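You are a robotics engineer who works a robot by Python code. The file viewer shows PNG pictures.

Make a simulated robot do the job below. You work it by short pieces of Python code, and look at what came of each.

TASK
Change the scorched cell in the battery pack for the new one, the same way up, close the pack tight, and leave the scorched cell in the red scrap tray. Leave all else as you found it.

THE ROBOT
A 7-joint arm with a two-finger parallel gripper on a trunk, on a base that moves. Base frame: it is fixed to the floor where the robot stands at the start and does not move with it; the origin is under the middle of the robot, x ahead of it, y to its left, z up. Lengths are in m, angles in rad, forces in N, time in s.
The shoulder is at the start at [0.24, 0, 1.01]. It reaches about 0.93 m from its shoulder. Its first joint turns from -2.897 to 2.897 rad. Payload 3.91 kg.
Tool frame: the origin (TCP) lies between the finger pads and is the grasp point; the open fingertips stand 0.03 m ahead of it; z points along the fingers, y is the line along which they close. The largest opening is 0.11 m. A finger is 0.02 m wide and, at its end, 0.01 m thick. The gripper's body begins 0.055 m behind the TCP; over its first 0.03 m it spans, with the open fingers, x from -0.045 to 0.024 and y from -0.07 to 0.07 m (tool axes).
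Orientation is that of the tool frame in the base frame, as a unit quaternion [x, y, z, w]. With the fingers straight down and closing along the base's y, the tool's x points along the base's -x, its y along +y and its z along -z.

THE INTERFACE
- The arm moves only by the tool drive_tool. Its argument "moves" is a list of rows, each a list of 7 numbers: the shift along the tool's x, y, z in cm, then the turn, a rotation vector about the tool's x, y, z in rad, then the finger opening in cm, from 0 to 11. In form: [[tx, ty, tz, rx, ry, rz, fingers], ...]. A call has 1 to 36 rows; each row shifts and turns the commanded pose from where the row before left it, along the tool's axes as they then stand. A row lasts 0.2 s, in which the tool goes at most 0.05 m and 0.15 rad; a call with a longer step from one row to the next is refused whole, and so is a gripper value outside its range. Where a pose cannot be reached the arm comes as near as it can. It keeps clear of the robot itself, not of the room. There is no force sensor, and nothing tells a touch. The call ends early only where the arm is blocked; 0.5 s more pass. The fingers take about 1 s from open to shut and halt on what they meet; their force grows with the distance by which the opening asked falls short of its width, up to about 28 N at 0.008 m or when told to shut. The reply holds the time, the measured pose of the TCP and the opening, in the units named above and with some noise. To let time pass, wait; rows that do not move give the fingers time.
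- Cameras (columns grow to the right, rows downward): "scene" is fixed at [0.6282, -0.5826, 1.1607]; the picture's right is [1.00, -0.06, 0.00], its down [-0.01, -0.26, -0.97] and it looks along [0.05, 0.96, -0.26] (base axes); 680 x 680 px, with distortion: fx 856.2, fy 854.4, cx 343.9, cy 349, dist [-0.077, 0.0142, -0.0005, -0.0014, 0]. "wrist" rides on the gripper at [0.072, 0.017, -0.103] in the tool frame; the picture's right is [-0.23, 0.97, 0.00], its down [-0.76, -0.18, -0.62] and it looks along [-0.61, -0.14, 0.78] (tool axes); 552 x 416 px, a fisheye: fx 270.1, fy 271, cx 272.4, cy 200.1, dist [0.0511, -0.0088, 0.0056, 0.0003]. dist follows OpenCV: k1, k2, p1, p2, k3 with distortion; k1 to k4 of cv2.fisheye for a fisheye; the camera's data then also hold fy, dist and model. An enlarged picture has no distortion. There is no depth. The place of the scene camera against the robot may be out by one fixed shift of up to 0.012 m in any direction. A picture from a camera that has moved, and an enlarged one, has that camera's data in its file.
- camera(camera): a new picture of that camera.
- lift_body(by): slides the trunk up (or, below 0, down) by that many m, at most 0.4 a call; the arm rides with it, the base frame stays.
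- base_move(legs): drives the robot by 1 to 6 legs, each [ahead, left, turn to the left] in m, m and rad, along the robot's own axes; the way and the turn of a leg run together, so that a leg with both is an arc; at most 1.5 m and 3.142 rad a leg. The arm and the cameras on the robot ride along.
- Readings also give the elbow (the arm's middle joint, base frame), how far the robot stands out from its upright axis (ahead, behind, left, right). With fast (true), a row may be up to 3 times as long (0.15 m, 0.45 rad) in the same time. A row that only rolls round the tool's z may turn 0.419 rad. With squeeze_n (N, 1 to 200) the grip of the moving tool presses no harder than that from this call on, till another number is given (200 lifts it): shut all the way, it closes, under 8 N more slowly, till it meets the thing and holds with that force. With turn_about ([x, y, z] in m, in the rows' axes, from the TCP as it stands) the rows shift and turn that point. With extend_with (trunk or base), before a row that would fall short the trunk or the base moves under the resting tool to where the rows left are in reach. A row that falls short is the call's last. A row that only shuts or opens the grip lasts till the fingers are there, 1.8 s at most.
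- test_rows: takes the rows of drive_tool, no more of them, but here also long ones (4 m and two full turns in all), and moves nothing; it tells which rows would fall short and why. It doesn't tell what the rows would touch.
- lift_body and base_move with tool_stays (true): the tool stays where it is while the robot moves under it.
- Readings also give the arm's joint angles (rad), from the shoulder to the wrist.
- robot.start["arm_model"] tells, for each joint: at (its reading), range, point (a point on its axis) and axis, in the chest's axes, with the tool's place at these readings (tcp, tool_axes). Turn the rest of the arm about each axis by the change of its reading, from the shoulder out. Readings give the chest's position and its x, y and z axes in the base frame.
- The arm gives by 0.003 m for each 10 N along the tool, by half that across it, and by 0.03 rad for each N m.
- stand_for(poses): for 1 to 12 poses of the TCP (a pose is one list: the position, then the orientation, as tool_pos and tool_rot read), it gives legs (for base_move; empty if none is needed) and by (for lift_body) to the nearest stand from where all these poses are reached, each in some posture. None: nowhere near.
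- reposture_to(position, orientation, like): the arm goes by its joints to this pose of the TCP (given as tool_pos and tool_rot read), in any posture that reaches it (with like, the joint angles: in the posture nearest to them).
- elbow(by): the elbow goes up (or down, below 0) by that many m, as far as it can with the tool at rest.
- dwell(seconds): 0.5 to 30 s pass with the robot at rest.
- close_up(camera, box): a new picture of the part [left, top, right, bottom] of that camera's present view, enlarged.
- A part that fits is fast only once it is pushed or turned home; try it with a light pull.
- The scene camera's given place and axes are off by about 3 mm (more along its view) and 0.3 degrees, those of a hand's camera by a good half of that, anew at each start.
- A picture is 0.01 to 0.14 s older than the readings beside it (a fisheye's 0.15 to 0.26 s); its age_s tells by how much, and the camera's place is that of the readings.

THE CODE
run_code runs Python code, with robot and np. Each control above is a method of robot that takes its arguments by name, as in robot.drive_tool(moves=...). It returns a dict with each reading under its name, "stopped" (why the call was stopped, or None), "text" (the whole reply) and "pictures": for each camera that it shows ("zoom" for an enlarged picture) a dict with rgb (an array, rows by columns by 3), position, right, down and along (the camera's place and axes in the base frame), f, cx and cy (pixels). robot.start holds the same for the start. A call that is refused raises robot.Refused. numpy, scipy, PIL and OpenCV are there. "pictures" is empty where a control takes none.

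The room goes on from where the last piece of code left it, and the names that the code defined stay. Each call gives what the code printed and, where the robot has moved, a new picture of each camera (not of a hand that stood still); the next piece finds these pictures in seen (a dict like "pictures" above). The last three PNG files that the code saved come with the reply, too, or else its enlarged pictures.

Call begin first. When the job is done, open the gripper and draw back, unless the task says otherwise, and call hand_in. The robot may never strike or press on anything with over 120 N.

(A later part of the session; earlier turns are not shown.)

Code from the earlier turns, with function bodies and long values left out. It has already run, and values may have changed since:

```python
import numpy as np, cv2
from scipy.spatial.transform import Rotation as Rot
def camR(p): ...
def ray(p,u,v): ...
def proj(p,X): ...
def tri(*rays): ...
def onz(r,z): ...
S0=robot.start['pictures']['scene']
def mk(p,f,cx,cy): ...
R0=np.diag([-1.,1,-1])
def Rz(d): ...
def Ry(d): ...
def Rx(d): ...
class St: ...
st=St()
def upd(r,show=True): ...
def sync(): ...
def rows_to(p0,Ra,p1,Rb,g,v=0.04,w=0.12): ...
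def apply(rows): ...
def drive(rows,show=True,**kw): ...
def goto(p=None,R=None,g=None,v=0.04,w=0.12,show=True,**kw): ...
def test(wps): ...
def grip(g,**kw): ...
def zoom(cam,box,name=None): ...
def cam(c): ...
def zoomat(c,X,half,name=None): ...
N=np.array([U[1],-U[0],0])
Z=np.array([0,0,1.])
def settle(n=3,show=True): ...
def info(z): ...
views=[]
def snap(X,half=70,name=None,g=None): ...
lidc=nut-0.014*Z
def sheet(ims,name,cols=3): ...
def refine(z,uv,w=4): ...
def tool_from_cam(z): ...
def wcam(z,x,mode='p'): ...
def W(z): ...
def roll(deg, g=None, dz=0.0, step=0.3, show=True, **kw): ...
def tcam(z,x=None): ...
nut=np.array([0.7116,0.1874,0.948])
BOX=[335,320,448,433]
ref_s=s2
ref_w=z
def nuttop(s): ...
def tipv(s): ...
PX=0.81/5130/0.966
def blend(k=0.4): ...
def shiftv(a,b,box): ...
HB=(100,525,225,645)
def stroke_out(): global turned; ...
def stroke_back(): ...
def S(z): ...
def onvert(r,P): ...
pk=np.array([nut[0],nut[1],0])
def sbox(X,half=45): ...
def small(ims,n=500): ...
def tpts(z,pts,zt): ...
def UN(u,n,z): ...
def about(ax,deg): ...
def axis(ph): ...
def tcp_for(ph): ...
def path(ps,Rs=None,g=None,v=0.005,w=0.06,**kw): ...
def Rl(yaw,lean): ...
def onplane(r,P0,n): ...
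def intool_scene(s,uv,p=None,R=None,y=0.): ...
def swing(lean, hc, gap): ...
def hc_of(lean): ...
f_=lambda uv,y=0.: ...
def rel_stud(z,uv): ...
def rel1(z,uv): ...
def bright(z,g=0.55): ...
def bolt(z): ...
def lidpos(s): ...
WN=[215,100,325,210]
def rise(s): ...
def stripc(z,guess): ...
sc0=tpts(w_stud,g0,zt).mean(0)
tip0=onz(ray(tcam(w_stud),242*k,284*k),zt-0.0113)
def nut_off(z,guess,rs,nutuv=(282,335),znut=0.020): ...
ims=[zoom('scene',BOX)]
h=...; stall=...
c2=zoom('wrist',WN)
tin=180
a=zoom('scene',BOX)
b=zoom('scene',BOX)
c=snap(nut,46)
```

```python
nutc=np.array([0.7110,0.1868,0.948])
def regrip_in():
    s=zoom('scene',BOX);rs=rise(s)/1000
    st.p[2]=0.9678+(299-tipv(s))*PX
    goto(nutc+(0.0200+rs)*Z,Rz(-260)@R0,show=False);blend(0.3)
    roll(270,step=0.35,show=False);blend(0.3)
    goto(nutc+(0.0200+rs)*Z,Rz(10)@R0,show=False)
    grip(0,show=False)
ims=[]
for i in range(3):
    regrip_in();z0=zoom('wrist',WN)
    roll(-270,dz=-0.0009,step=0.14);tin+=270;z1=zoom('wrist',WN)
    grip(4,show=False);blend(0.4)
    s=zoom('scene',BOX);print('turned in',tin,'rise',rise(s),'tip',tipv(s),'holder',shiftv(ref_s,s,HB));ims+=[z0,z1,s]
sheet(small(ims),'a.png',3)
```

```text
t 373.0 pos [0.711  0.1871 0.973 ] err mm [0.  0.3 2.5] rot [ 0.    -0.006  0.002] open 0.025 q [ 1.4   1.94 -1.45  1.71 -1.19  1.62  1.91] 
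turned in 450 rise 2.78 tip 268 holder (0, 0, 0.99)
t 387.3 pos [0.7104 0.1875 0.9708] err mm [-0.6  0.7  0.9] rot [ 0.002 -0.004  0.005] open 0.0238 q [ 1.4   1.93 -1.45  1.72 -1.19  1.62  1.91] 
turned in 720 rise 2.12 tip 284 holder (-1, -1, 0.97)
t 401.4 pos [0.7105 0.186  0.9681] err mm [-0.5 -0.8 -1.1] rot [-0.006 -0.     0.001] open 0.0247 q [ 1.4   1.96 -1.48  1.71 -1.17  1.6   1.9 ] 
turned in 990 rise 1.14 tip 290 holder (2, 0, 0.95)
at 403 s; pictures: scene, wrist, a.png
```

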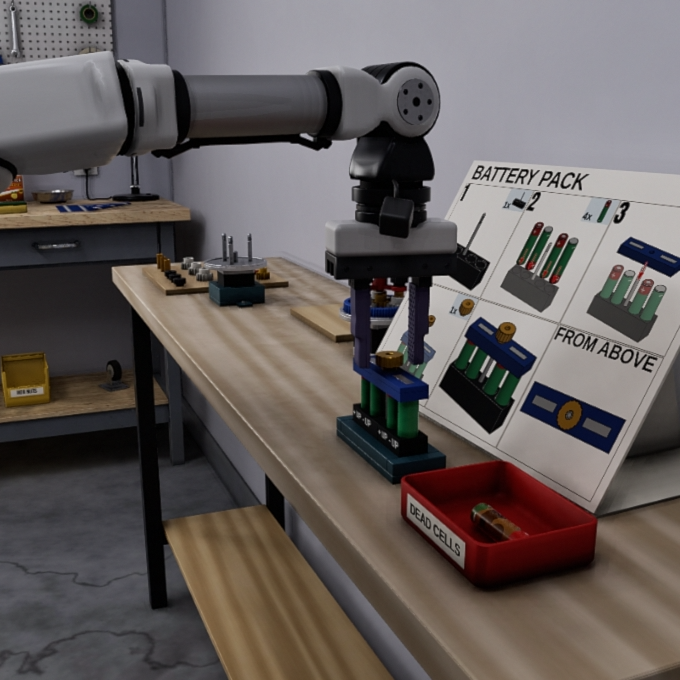

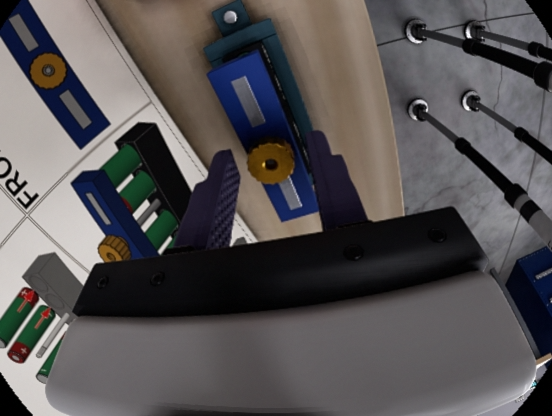

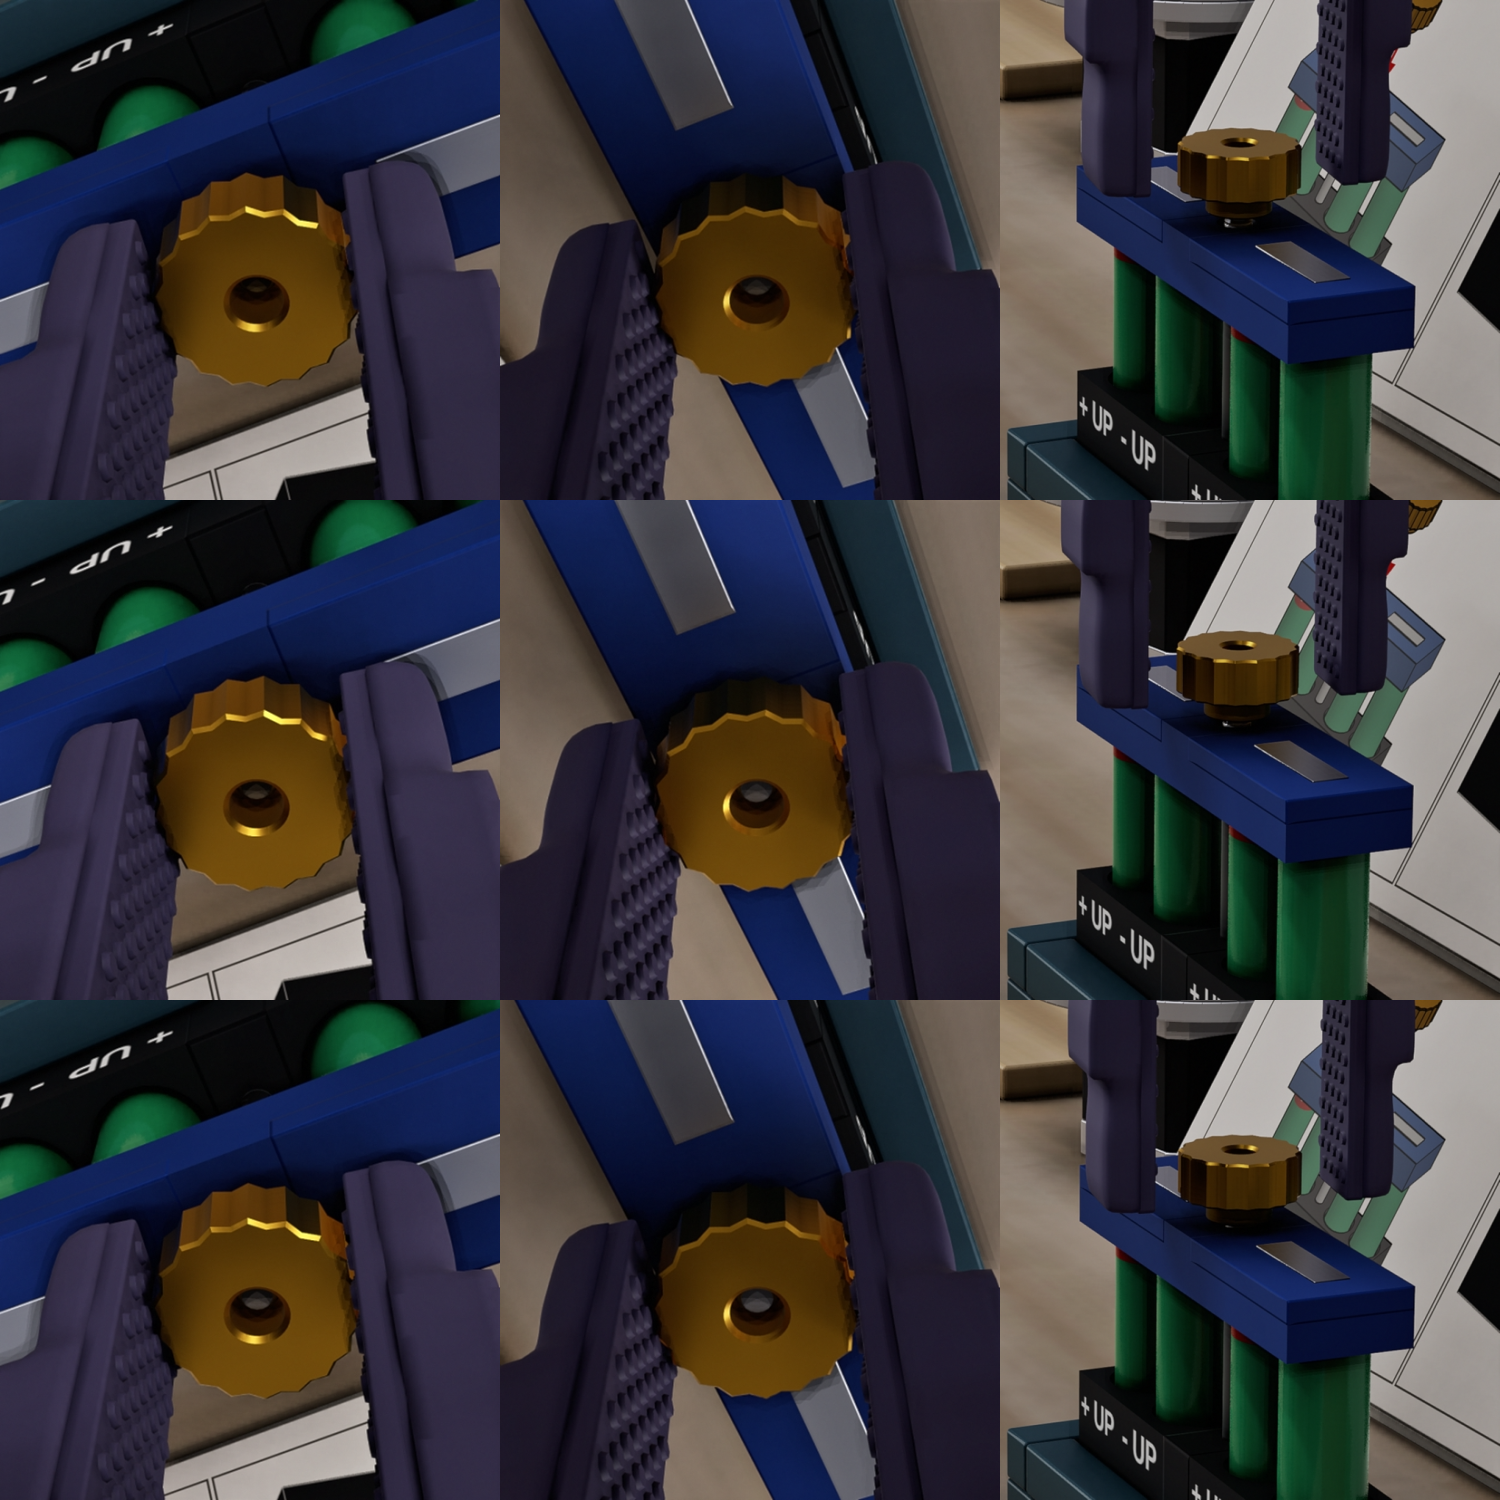

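```python
from scipy.ndimage import map_coordinates
def phase(z):
    im=z['rgb'].astype(float);g=np.clip(((im[...,0]-im[...,2])/(im[...,0]+im[...,2]+10)-0.35)/0.3,0,1)
    tc=tcam(z);th=np.radians(np.arange(130,230,1.0));rr=np.arange(0.009,0.0165,0.0001)
    c=onz(ray(tc,283,345),0.02)
    Pp=np.array([[c[0]+r_*np.cos(t),c[1]+r_*np.sin(t),0.0205] for t in th for r_ in rr]);uv=proj(tc,Pp)
    Rr=map_coordinates(g,[uv[:,1],uv[:,0]],order=1).reshape(len(th),len(rr)).sum(1)
    A=np.c_[np.ones_like(th),np.cos(th),np.sin(th),np.cos(18*th),np.sin(18*th)]
    x=np.linalg.lstsq(A,Rr,rcond=None)[0];return round(np.degrees(np.arctan2(x[4],x[3]))/18,1),round(np.hypot(x[3],x[4]),1)
regrip_in();z0=zoom('wrist',WN)
roll(-270,dz=-0.0009,step=0.14);tin+=270;z1=zoom('wrist',WN);print(phase(z0),phase(z1))
grip(4,show=False);blend(0.4)
s=zoom('scene',BOX);print('turned in',tin,'rise',rise(s),'tip',tipv(s))
regrip_in();zs=[zoom('wrist',WN)];p0_=phase(zs[0])[0];print(phase(zs[0]))
tot=0
while tot<260:
    r=roll(-26,dz=-0.00008,step=0.12,show=False);tot+=26;zs.append(zoom('wrist',WN));ph=phase(zs[-1])
    e=Rot.from_matrix(st.mR@st.R.T).as_rotvec()[2];dph=(ph[0]-p0_+10)%20-10
    print(tot,ph,'slip',round(dph,1),'twist',round(e,4),r['opening'])
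    if abs(dph)>2.5 or e>0.02: break
sheet(small([zs[0]]+zs[-4:]+[zoom('scene',BOX)]),'a.png',3)
```

```text
t 414.6 pos [0.7096 0.187  0.969 ] err mm [-1.4  0.2  0.8] rot [ 0.004 -0.008 -0.   ] open 0.0242 q [ 1.41  1.93 -1.46  1.72 -1.19  1.62  1.92] 
(np.float64(-3.0), np.float64(3.1)) (np.float64(-2.5), np.float64(3.0))
turned in 1260 rise 0.49 tip 290
(np.float64(8.3), np.float64(3.1))
26 (np.float64(8.5), np.float64(3.0)) slip 0.2 twist -0.0017 0.0251
52 (np.float64(8.7), np.float64(2.9)) slip 0.4 twist 0.001 0.0251
78 (np.float64(8.4), np.float64(2.8)) slip 0.1 twist 0.0003 0.0251
104 (np.float64(8.4), np.float64(1.8)) slip 0.1 twist 0.0076 0.0251
130 (np.float64(8.1), np.float64(2.9)) slip -0.2 twist 0.0018 0.0251
156 (np.float64(8.1), np.float64(2.9)) slip -0.2 twist 0.0058 0.0251
182 (np.float64(7.2), np.float64(1.2)) slip -1.1 twist 0.0085 0.0251
208 (np.float64(7.2), np.float64(1.4)) slip -1.1 twist 0.001 0.0251
234 (np.float64(7.1), np.float64(3.0)) slip -1.2 twist 0.008 0.0251
260 (np.float64(0.9), np.float64(3.0)) slip -7.4 twist 0.0063 0.0246
at 433 s; pictures: scene, wrist, a.png
```

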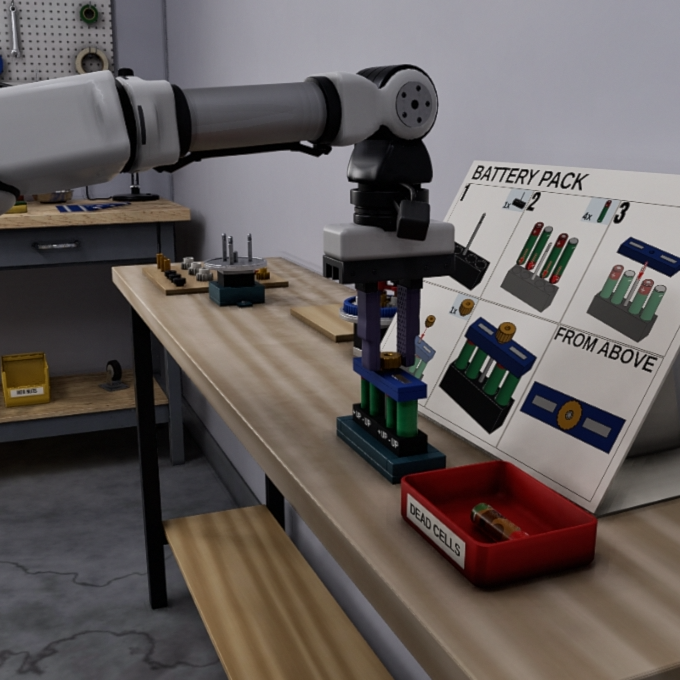

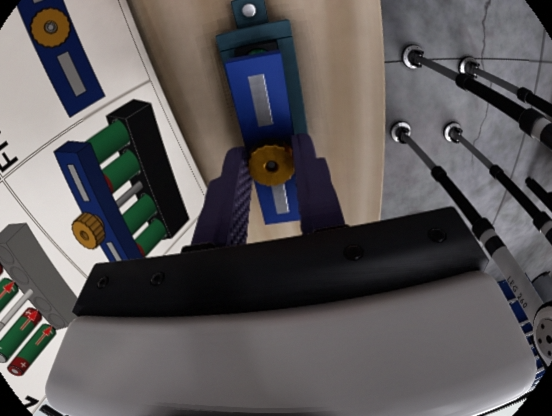

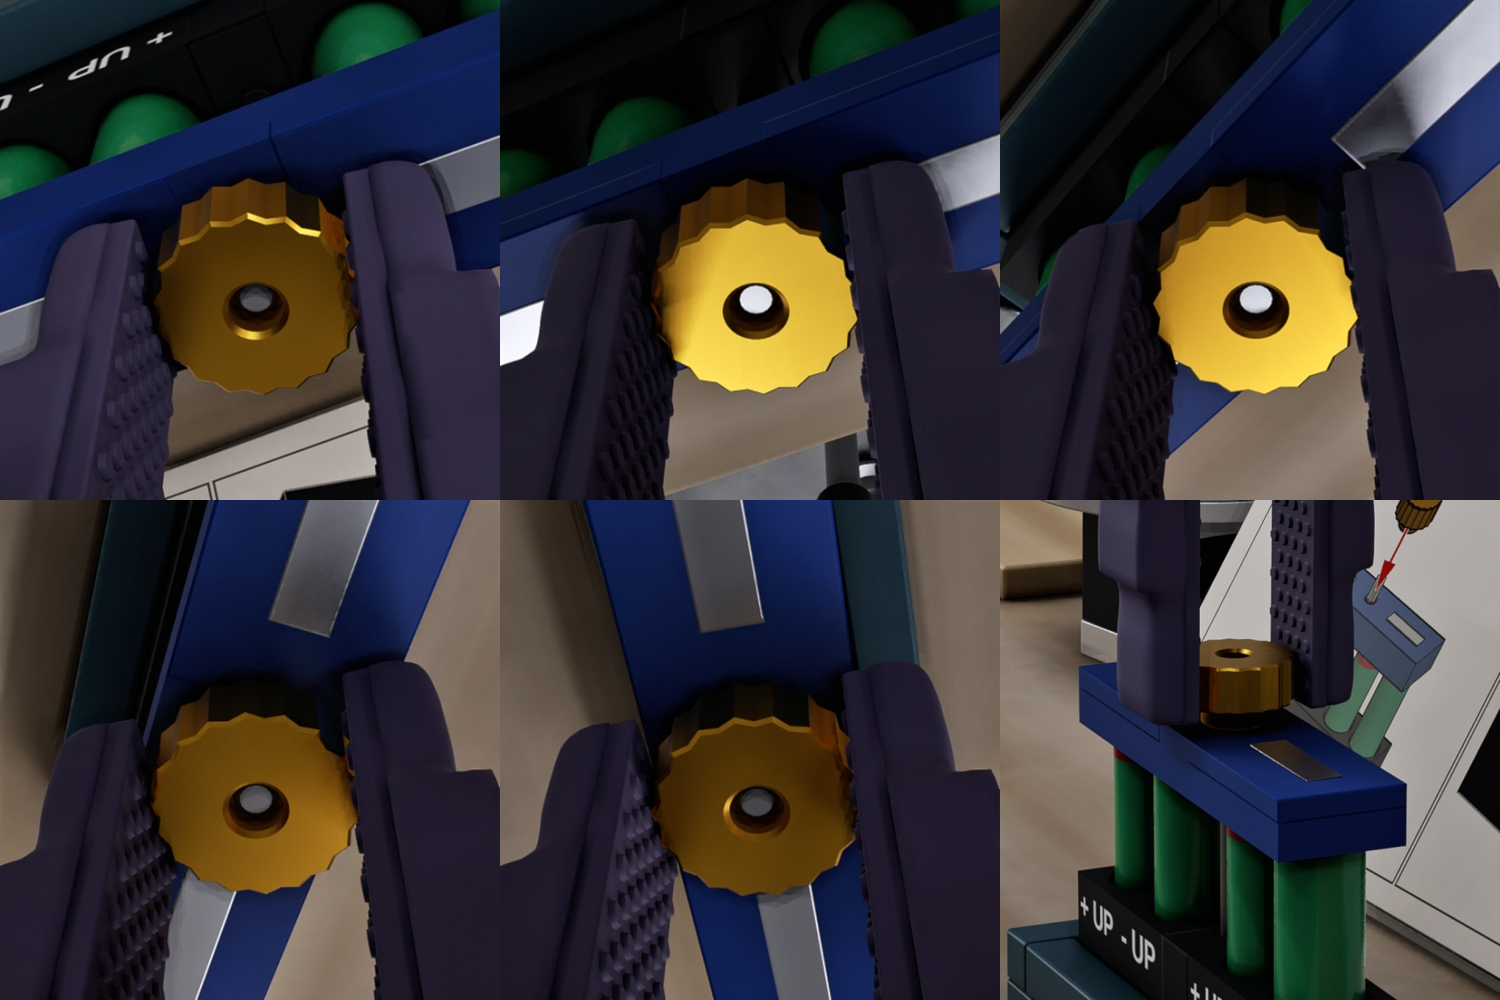

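```python
prev=phase(zs[-1])[0];ims=[]
for i in range(3):
    r=roll(-8,step=0.05,show=False);z=zoom('wrist',WN);ph=phase(z);ims.append(z)
    e=Rot.from_matrix(st.mR@st.R.T).as_rotvec()[2]
    print(ph,'slip in this 8 deg step',round((ph[0]-prev+10)%20-10,1),'twist',round(e,4),r['opening']);prev=ph[0]
s=zoom('scene',BOX);print(rise(s))
sheet(small(ims+[s]),'a.png',2)
```

```text
(np.float64(-5.7), np.float64(3.0)) slip in this 8 deg step -6.6 twist 0.0131 0.0242
(np.float64(-8.1), np.float64(3.0)) slip in this 8 deg step -2.4 twist 0.0108 0.0239
(np.float64(-8.6), np.float64(3.0)) slip in this 8 deg step -0.5 twist 0.0061 0.0239
0.16
at 436 s; pictures: scene, wrist, a.png
```

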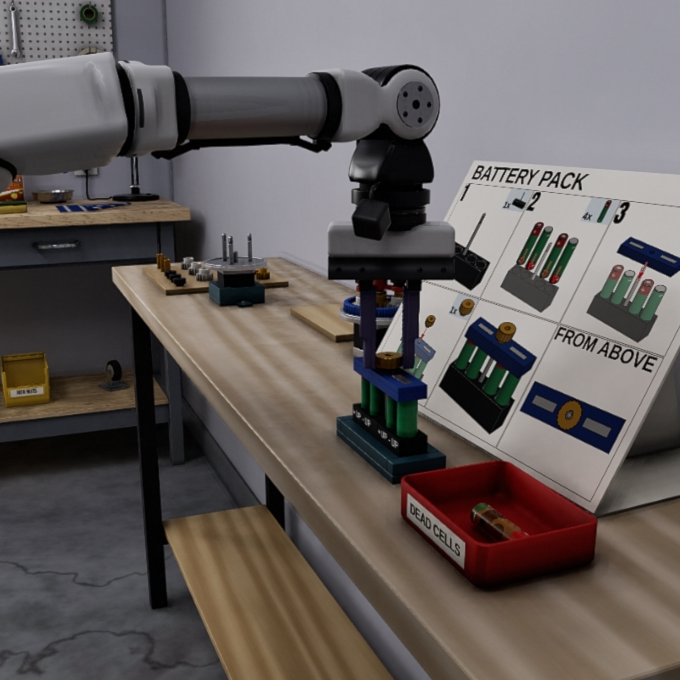

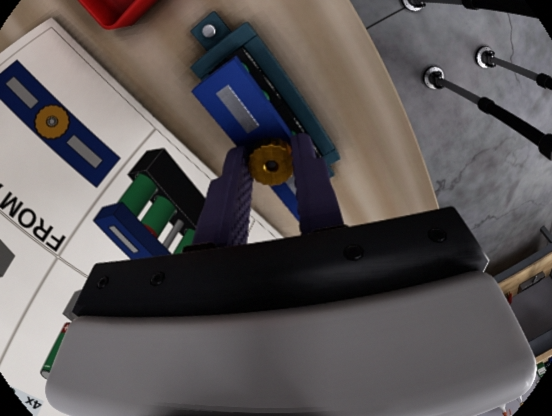

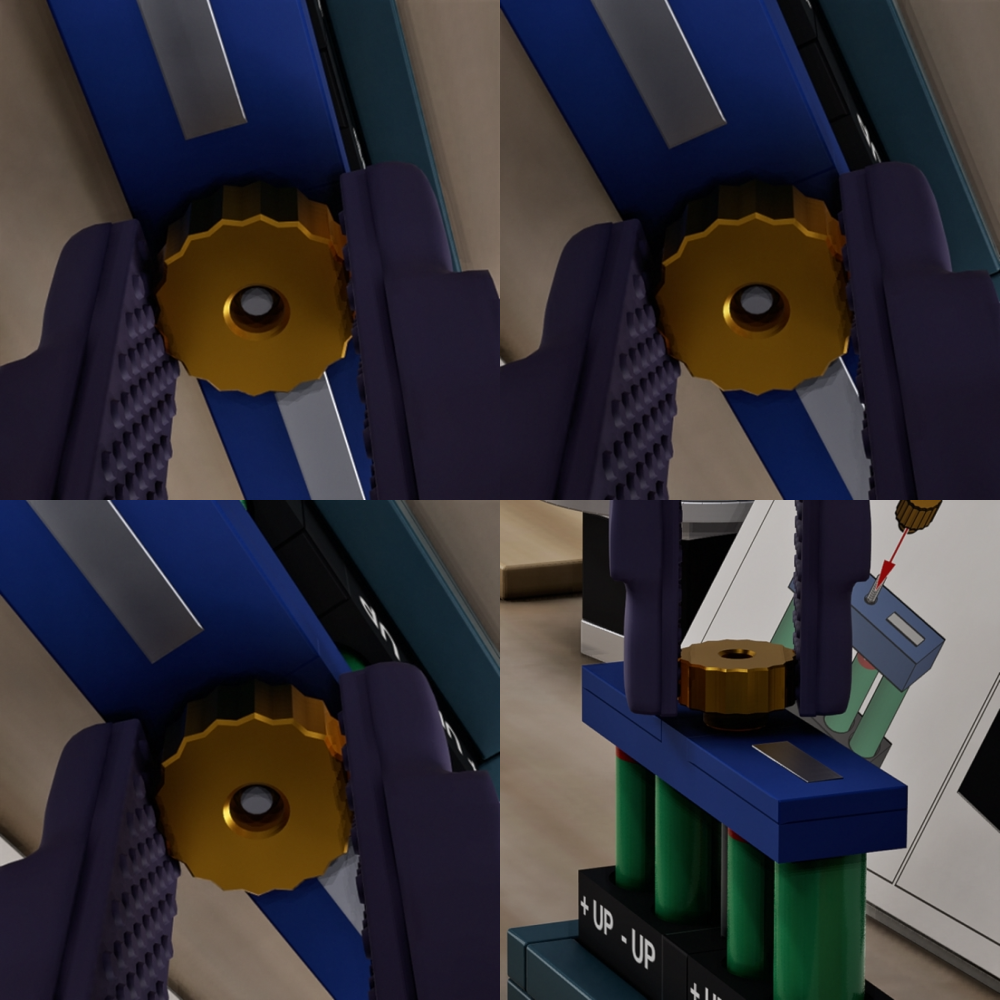

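```python
grip(4,show=False);blend(0.4)
goto(st.p,Rz(-260)@R0,show=False);blend(0.3)
s=zoom('scene',BOX);print('rise',rise(s),'tip',tipv(s))
st.p[2]=0.9678+(299-tipv(s))*PX
goto(nutc+0.0200*Z,Rz(-260)@R0,show=False)
roll(140,step=0.35,show=False);blend(0.3);goto(nutc+0.0200*Z,Rz(-120)@R0,show=False)
r=grip(0);e0=Rot.from_matrix(st.mR@st.R.T).as_rotvec()[2]
z=zoom('wrist',WN);prev=phase(z)[0];print(phase(z));ims=[z];sl=[]
for i in range(12):
    r=roll(-8,step=0.05,show=False);z=zoom('wrist',WN);ph=phase(z);ims.append(z)
    e=Rot.from_matrix(st.mR@st.R.T).as_rotvec()[2];d=(ph[0]-prev+14)%20-14;sl.append(d)
    print(i,ph,'slip',round(d,1),'twist',round(e,4),r['opening']);prev=ph[0]
    if len(sl)>=4 and sum(sl[-4:])<-28 or e>0.04: break
s=zoom('scene',BOX)
sheet(small(ims[:1]+ims[-4:]+[s]),'a.png',3)
```

```text
rise 0.0 tip 305
t 441.7 pos [0.7131 0.1856 0.9695] err mm [ 2.1 -1.2  1.5] rot [ 0.001 -0.002  0.   ] open 0.0249 q [ 1.38  1.82 -1.36  1.7  -1.29  1.74 -0.5 ] 
(np.float64(-6.3), np.float64(0.3))
0 (np.float64(-8.9), np.float64(0.1)) slip -2.6 twist 0.0081 0.0238
1 (np.float64(-5.7), np.float64(0.6)) slip 3.2 twist 0.0072 0.024
2 (np.float64(-6.3), np.float64(0.8)) slip -0.6 twist 0.0063 0.024
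3 (np.float64(-6.8), np.float64(0.8)) slip -0.5 twist 0.0003 0.024
4 (np.float64(-7.6), np.float64(0.6)) slip -0.8 twist 0.0069 0.024
5 (np.float64(-9.2), np.float64(0.4)) slip -1.6 twist 0.011 0.024
6 (np.float64(8.9), np.float64(0.2)) slip -1.9 twist 0.0102 0.024
7 (np.float64(5.3), np.float64(0.2)) slip -3.6 twist 0.0058 0.024
8 (np.float64(-9.0), np.float64(0.1)) slip 5.7 twist 0.0111 0.024
9 (np.float64(-6.9), np.float64(0.2)) slip 2.1 twist 0.0076 0.0241
10 (np.float64(-7.0), np.float64(0.3)) slip -0.1 twist 0.008 0.0241
11 (np.float64(-9.4), np.float64(0.5)) slip -2.4 twist 0.0044 0.0241
at 452 s; pictures: scene, wrist, a.png
```

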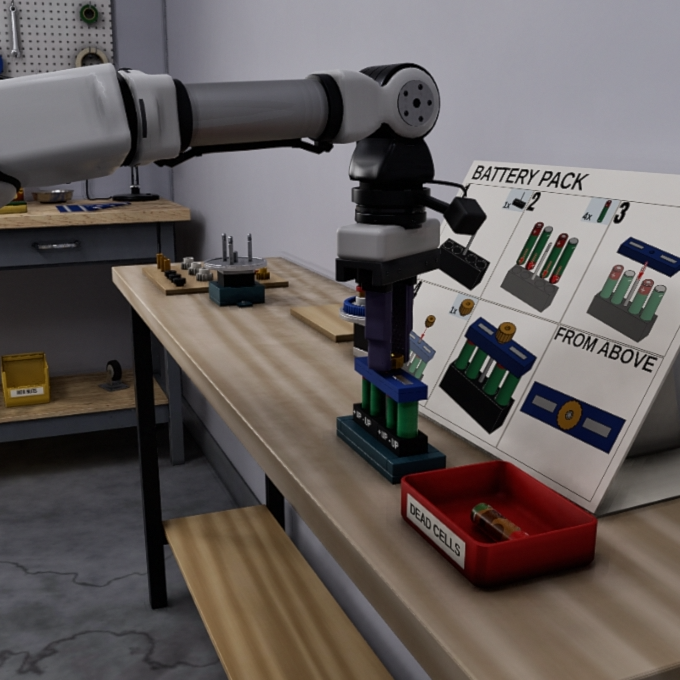

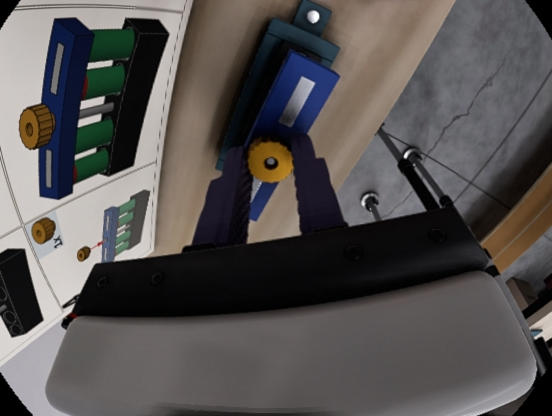

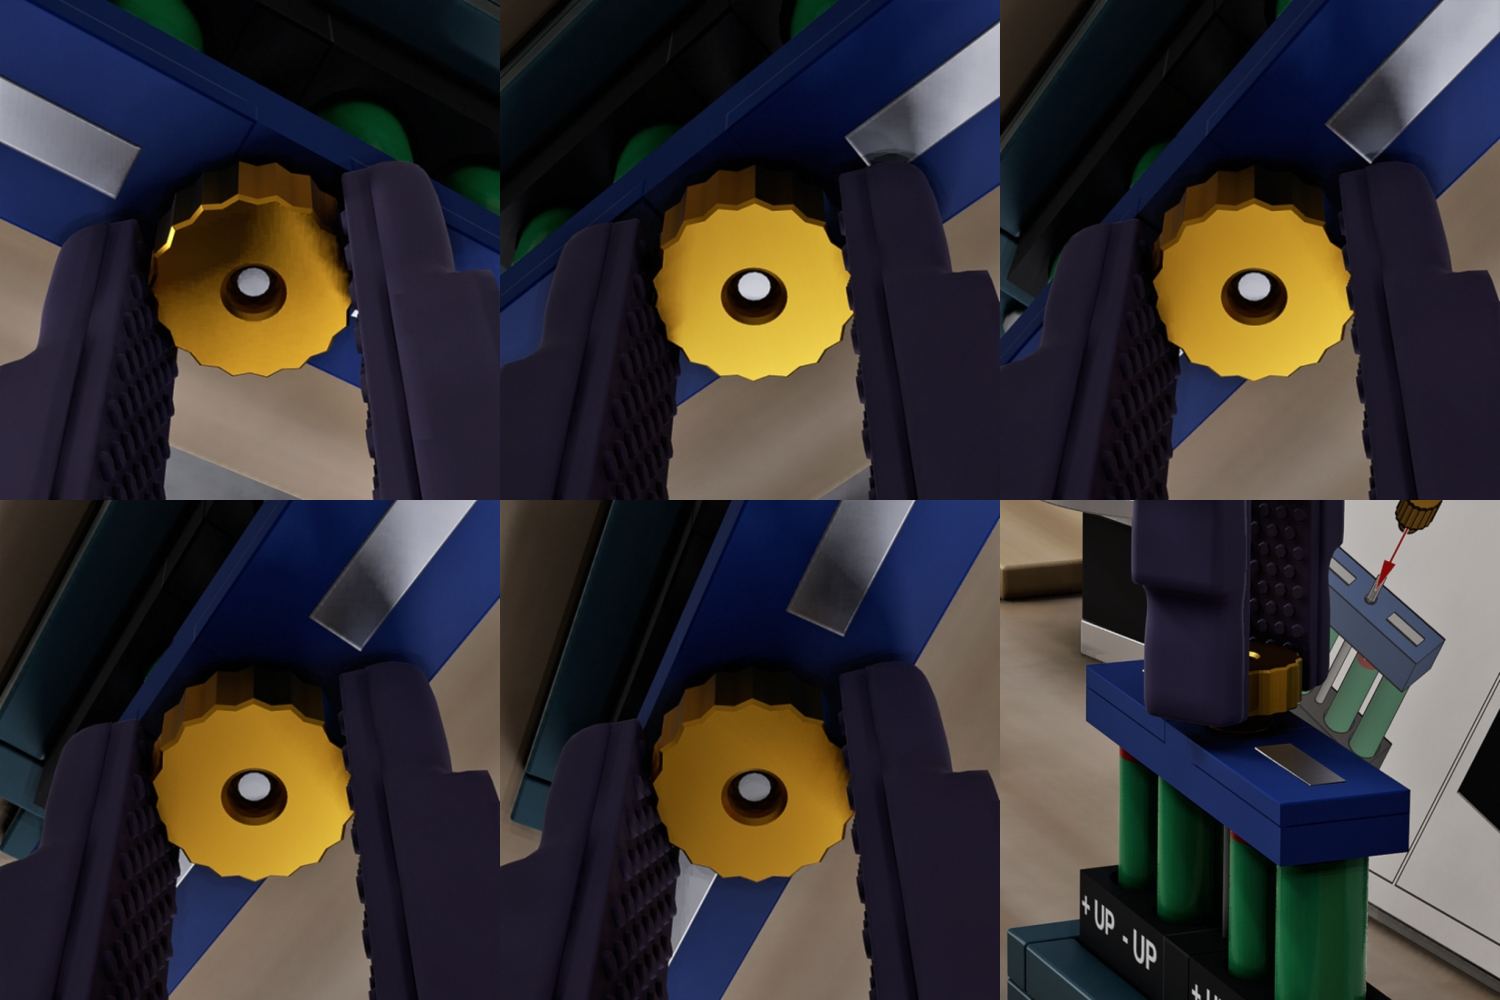

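```python
z_h=zoom('wrist',WN)
grip(4);blend(0.4);robot.dwell(seconds=1);z_r=zoom('wrist',WN)
goto(nutc+0.0200*Z,Rz(-260)@R0);blend(0.3)
s=zoom('scene',BOX);print('rise',rise(s),'tip',tipv(s),'holder',shiftv(ref_s,s,HB));c=snap(nut,46)
sheet([ref_s,s,ref_w,c],'a.png',2);sheet([z_h,z_r],'b.png',2)
```

```text
t 453.2 pos [0.7109 0.186  0.9692] err mm [-0.1 -0.8  1.2] rot [-0.     0.    -0.004] open 0.0401 q [ 1.4   1.93 -1.46  1.71 -1.2   1.63  1.15] 
t 456.0 pos [0.7123 0.1861 0.9674] err mm [ 1.3 -0.7 -0.6] rot [-0.002  0.001 -0.006] open 0.0401 q [ 1.4   1.93 -1.47  1.71 -1.2   1.62  1.92] 
rise -0.33 tip 313 holder (2, 1, 0.94)
at 457 s; pictures: scene, wrist, a.png, b.png
```

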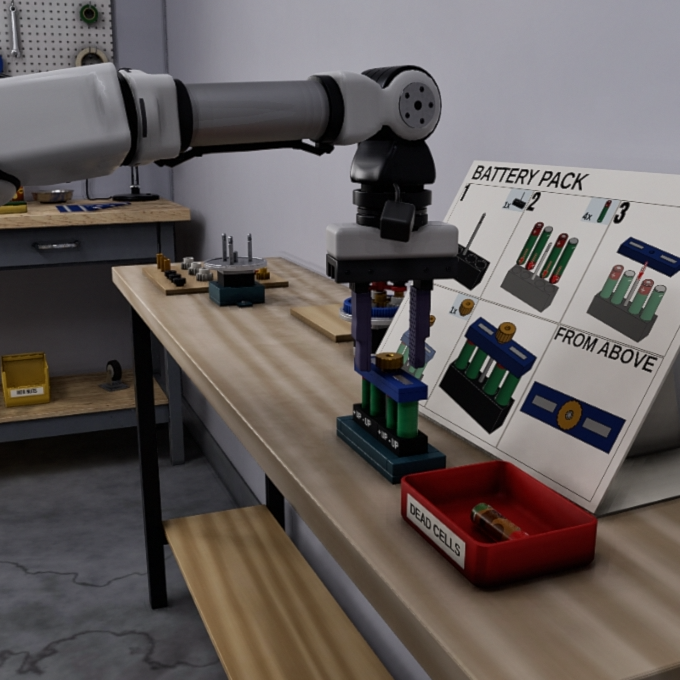

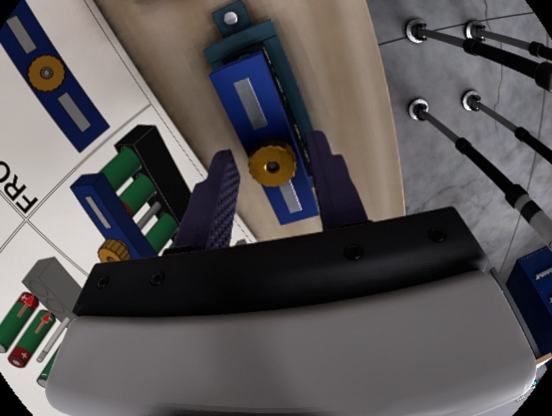

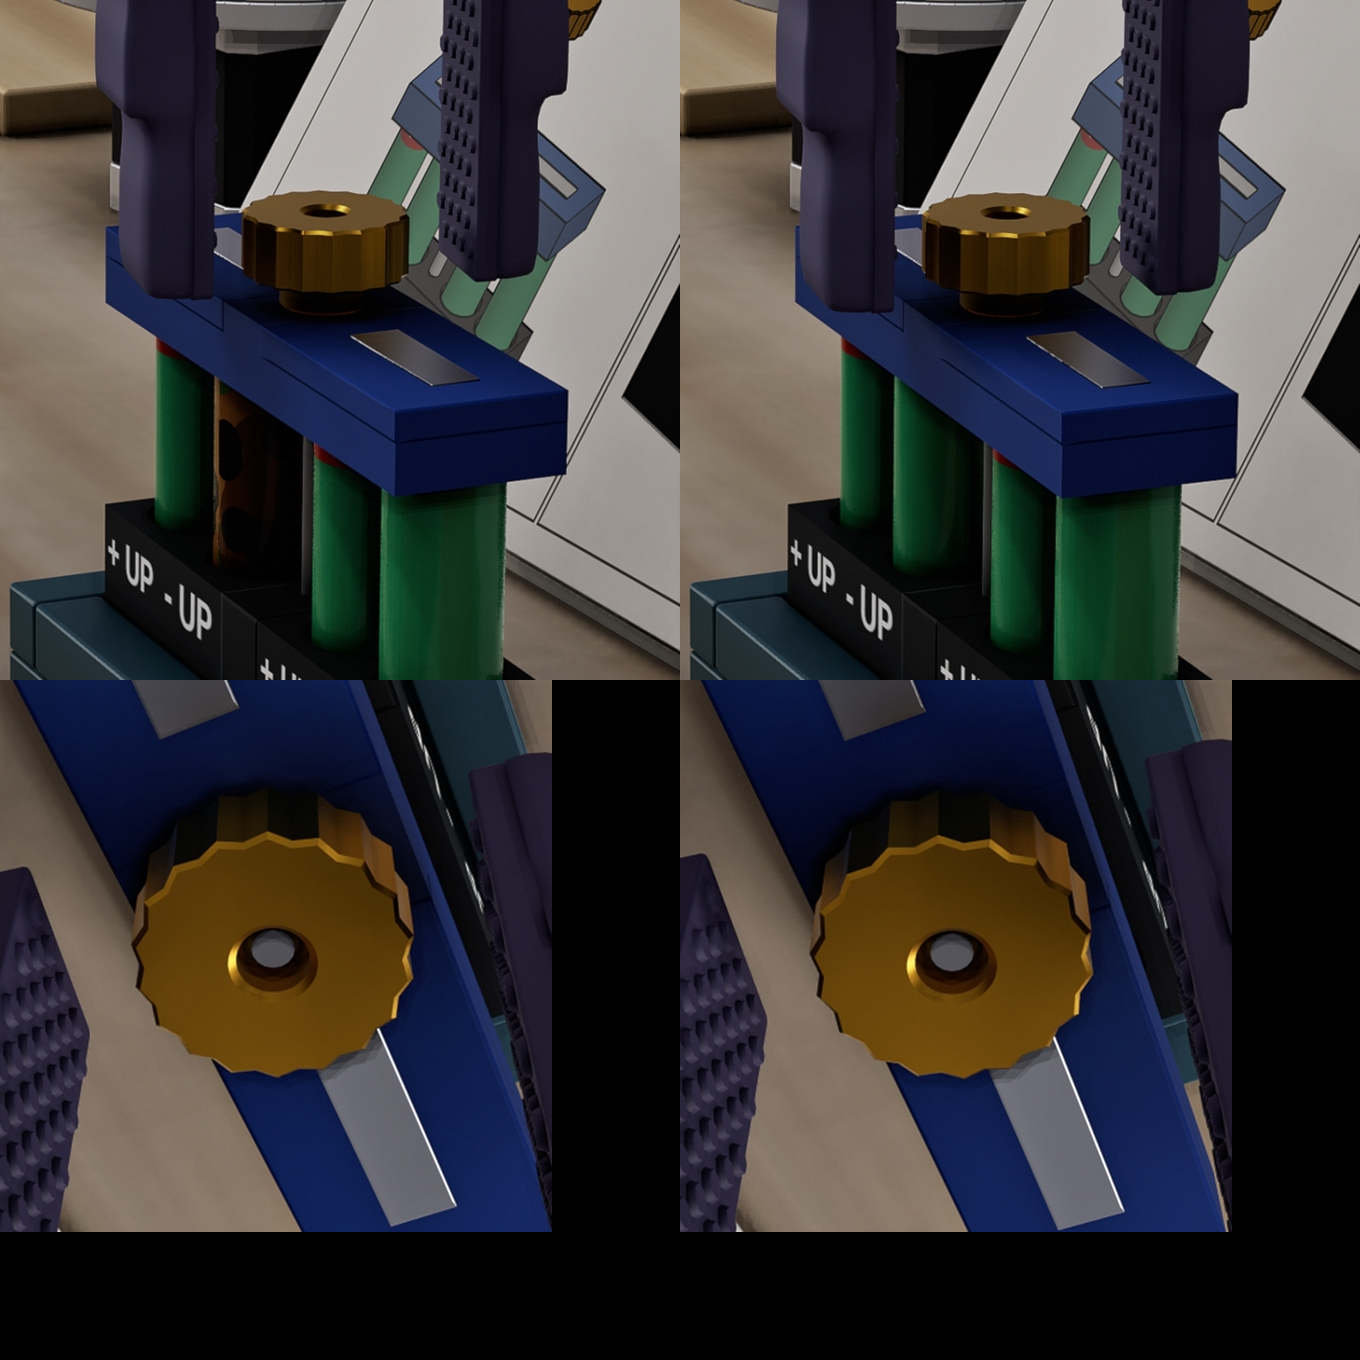

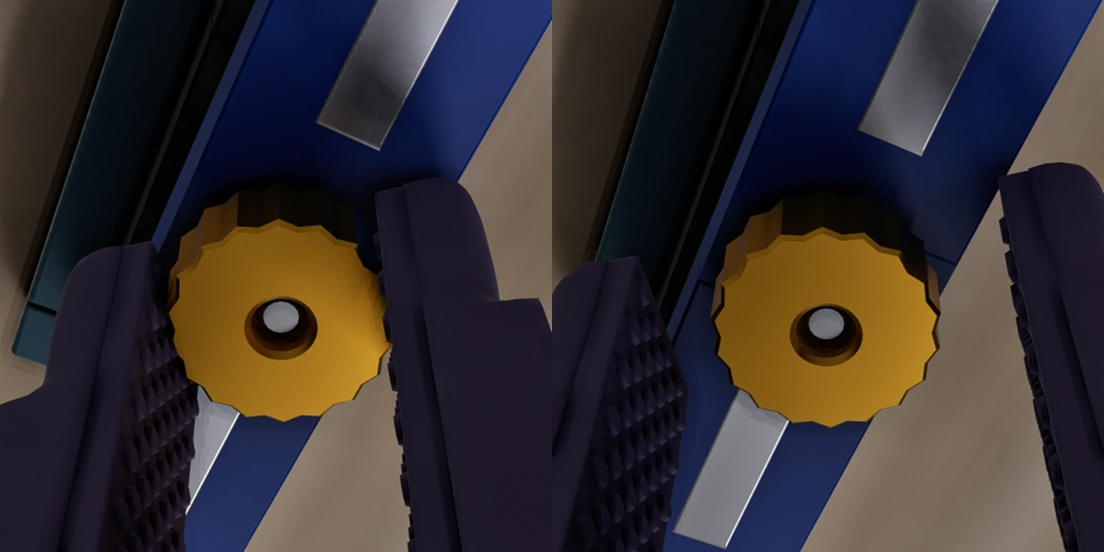

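```python
goto(st.p+0.05*Z,v=0.015);blend(0.3)
roll(270,step=0.35,g=11);blend(0.3)
goto(nut+0.05*Z-0.08*N,Rz(14)@Ry(-25)@R0,v=0.02,w=0.08);blend(0.3)
c=snap(lidc,92)
goto(nut+0.0*Z-0.10*N,Rz(10)@Ry(-42)@R0,v=0.02,w=0.08);blend(0.3)
d=snap(pk+0.905*Z,80)
sheet([views[5],c,d],'a.png',3)
```

```text
t 458.1 pos [0.7121 0.1873 1.0165] err mm [ 0.7  0.7 -1.3] rot [-0.002 -0.001  0.001] open 0.0401 q [ 1.39  2.   -1.41  1.64 -1.13  1.69  1.89] 
t 461.5 pos [0.7117 0.1873 1.0186] err mm [0.1 0.5 1.2] rot [-0.003 -0.001  0.005] open 0.1094 q [ 1.35  1.85 -1.27  1.63 -1.27  1.84 -2.78] 
t 463.3 pos [0.6351 0.1618 0.9989] err mm [-0.4 -0.9  0.9] rot [ 0.002 -0.    -0.002] open 0.1094 q [ 1.77  1.62 -1.09  2.12 -1.41  1.54 -2.81] 
t 465.5 pos [0.6156 0.1571 0.9468] err mm [-0.9  0.6 -1.2] rot [-0.    -0.006 -0.005] open 0.1094 q [ 1.98  1.37 -1.17  2.38 -1.7   1.3  -2.77]
at 467 s; pictures: scene, wrist, a.png
```

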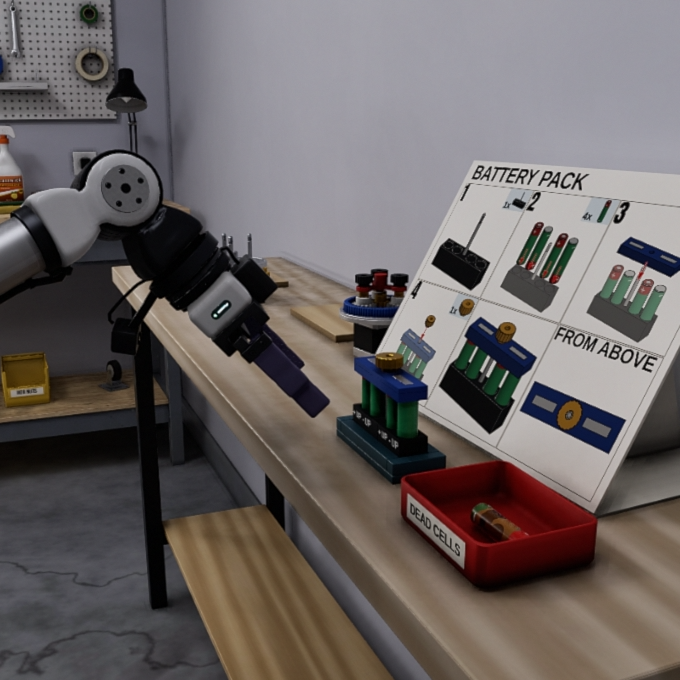

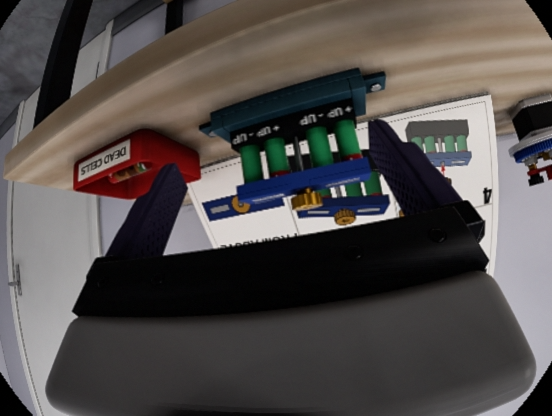

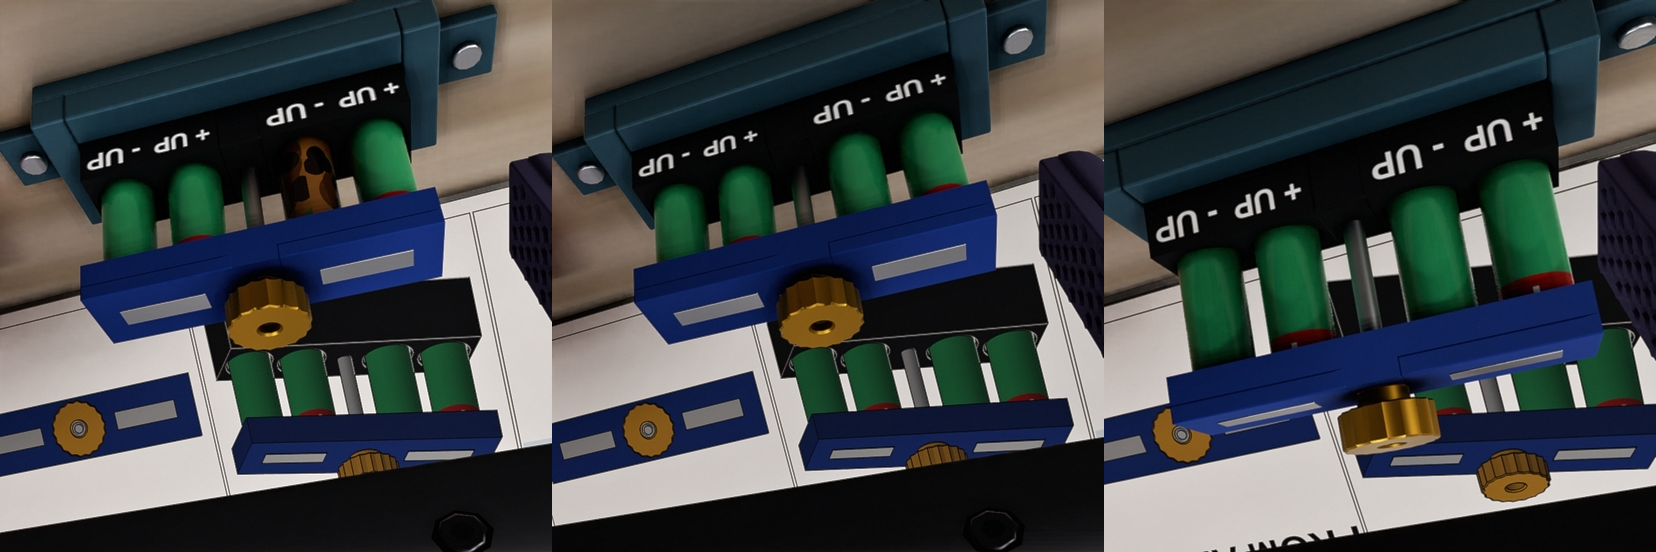

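```python
goto(nut+0.08*Z-0.11*N,Rz(10)@Ry(-20)@R0,v=0.02,w=0.08);blend(0.3)
r=goto([0.53,0.42,1.15],Rz(10)@R0,v=0.03);robot.dwell(seconds=3)
a=zoom('scene',[320,335,470,485]);b=zoom('scene',[390,420,610,640]);c=zoom('scene',[130,190,430,400]);f=cam('scene')
d=cv2.absdiff(f['rgb'],S0['rgb'])
sheet([a,b,c,np.clip(d.astype(int)*3,0,255).astype(np.uint8)],'a.png',2)
```

```text
t 468.0 pos [0.6072 0.1544 1.0288] err mm [0.2 1.  0.8] rot [-0.002  0.002 -0.004] open 0.1094 q [ 1.8   1.7  -1.03  2.09 -1.3   1.64 -2.75] 
t 470.7 pos [0.5276 0.4209 1.1515] err mm [-2.4  0.9  1.5] rot [-0.002 -0.002 -0.   ] open 0.1094 q [ 1.2   2.14 -0.86  1.95 -0.74  1.89 -2.03]
at 474 s; pictures: scene, wrist, a.png
```

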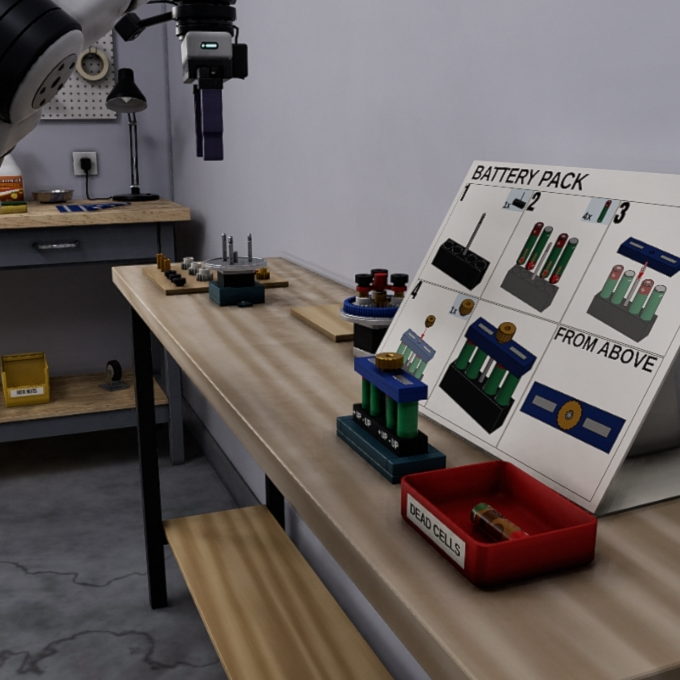

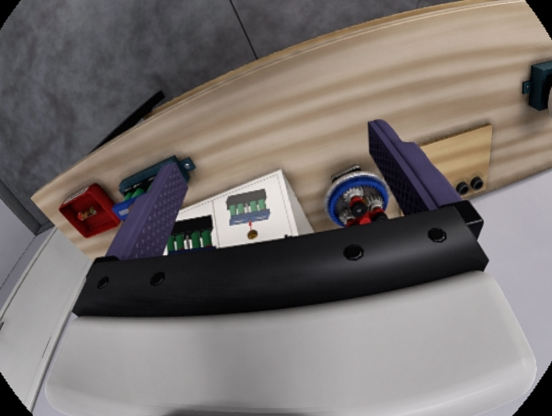

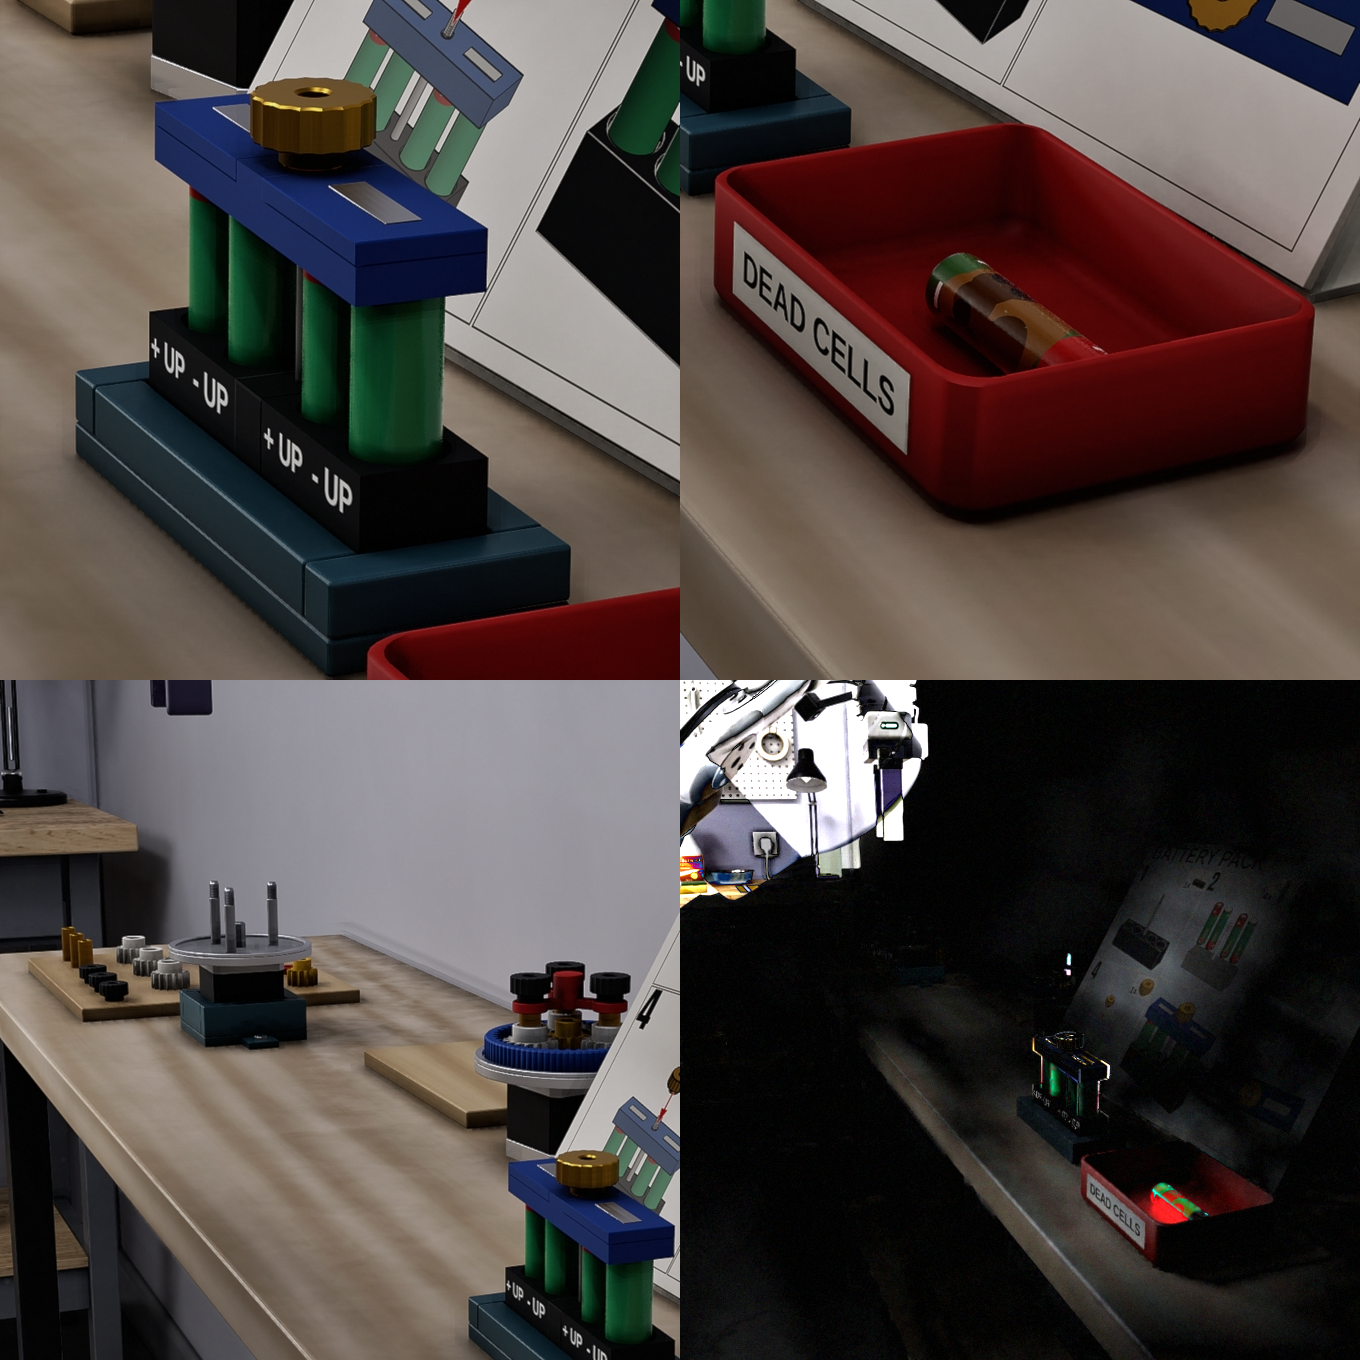

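Request:
hand_in()

```text
Handed in.
```

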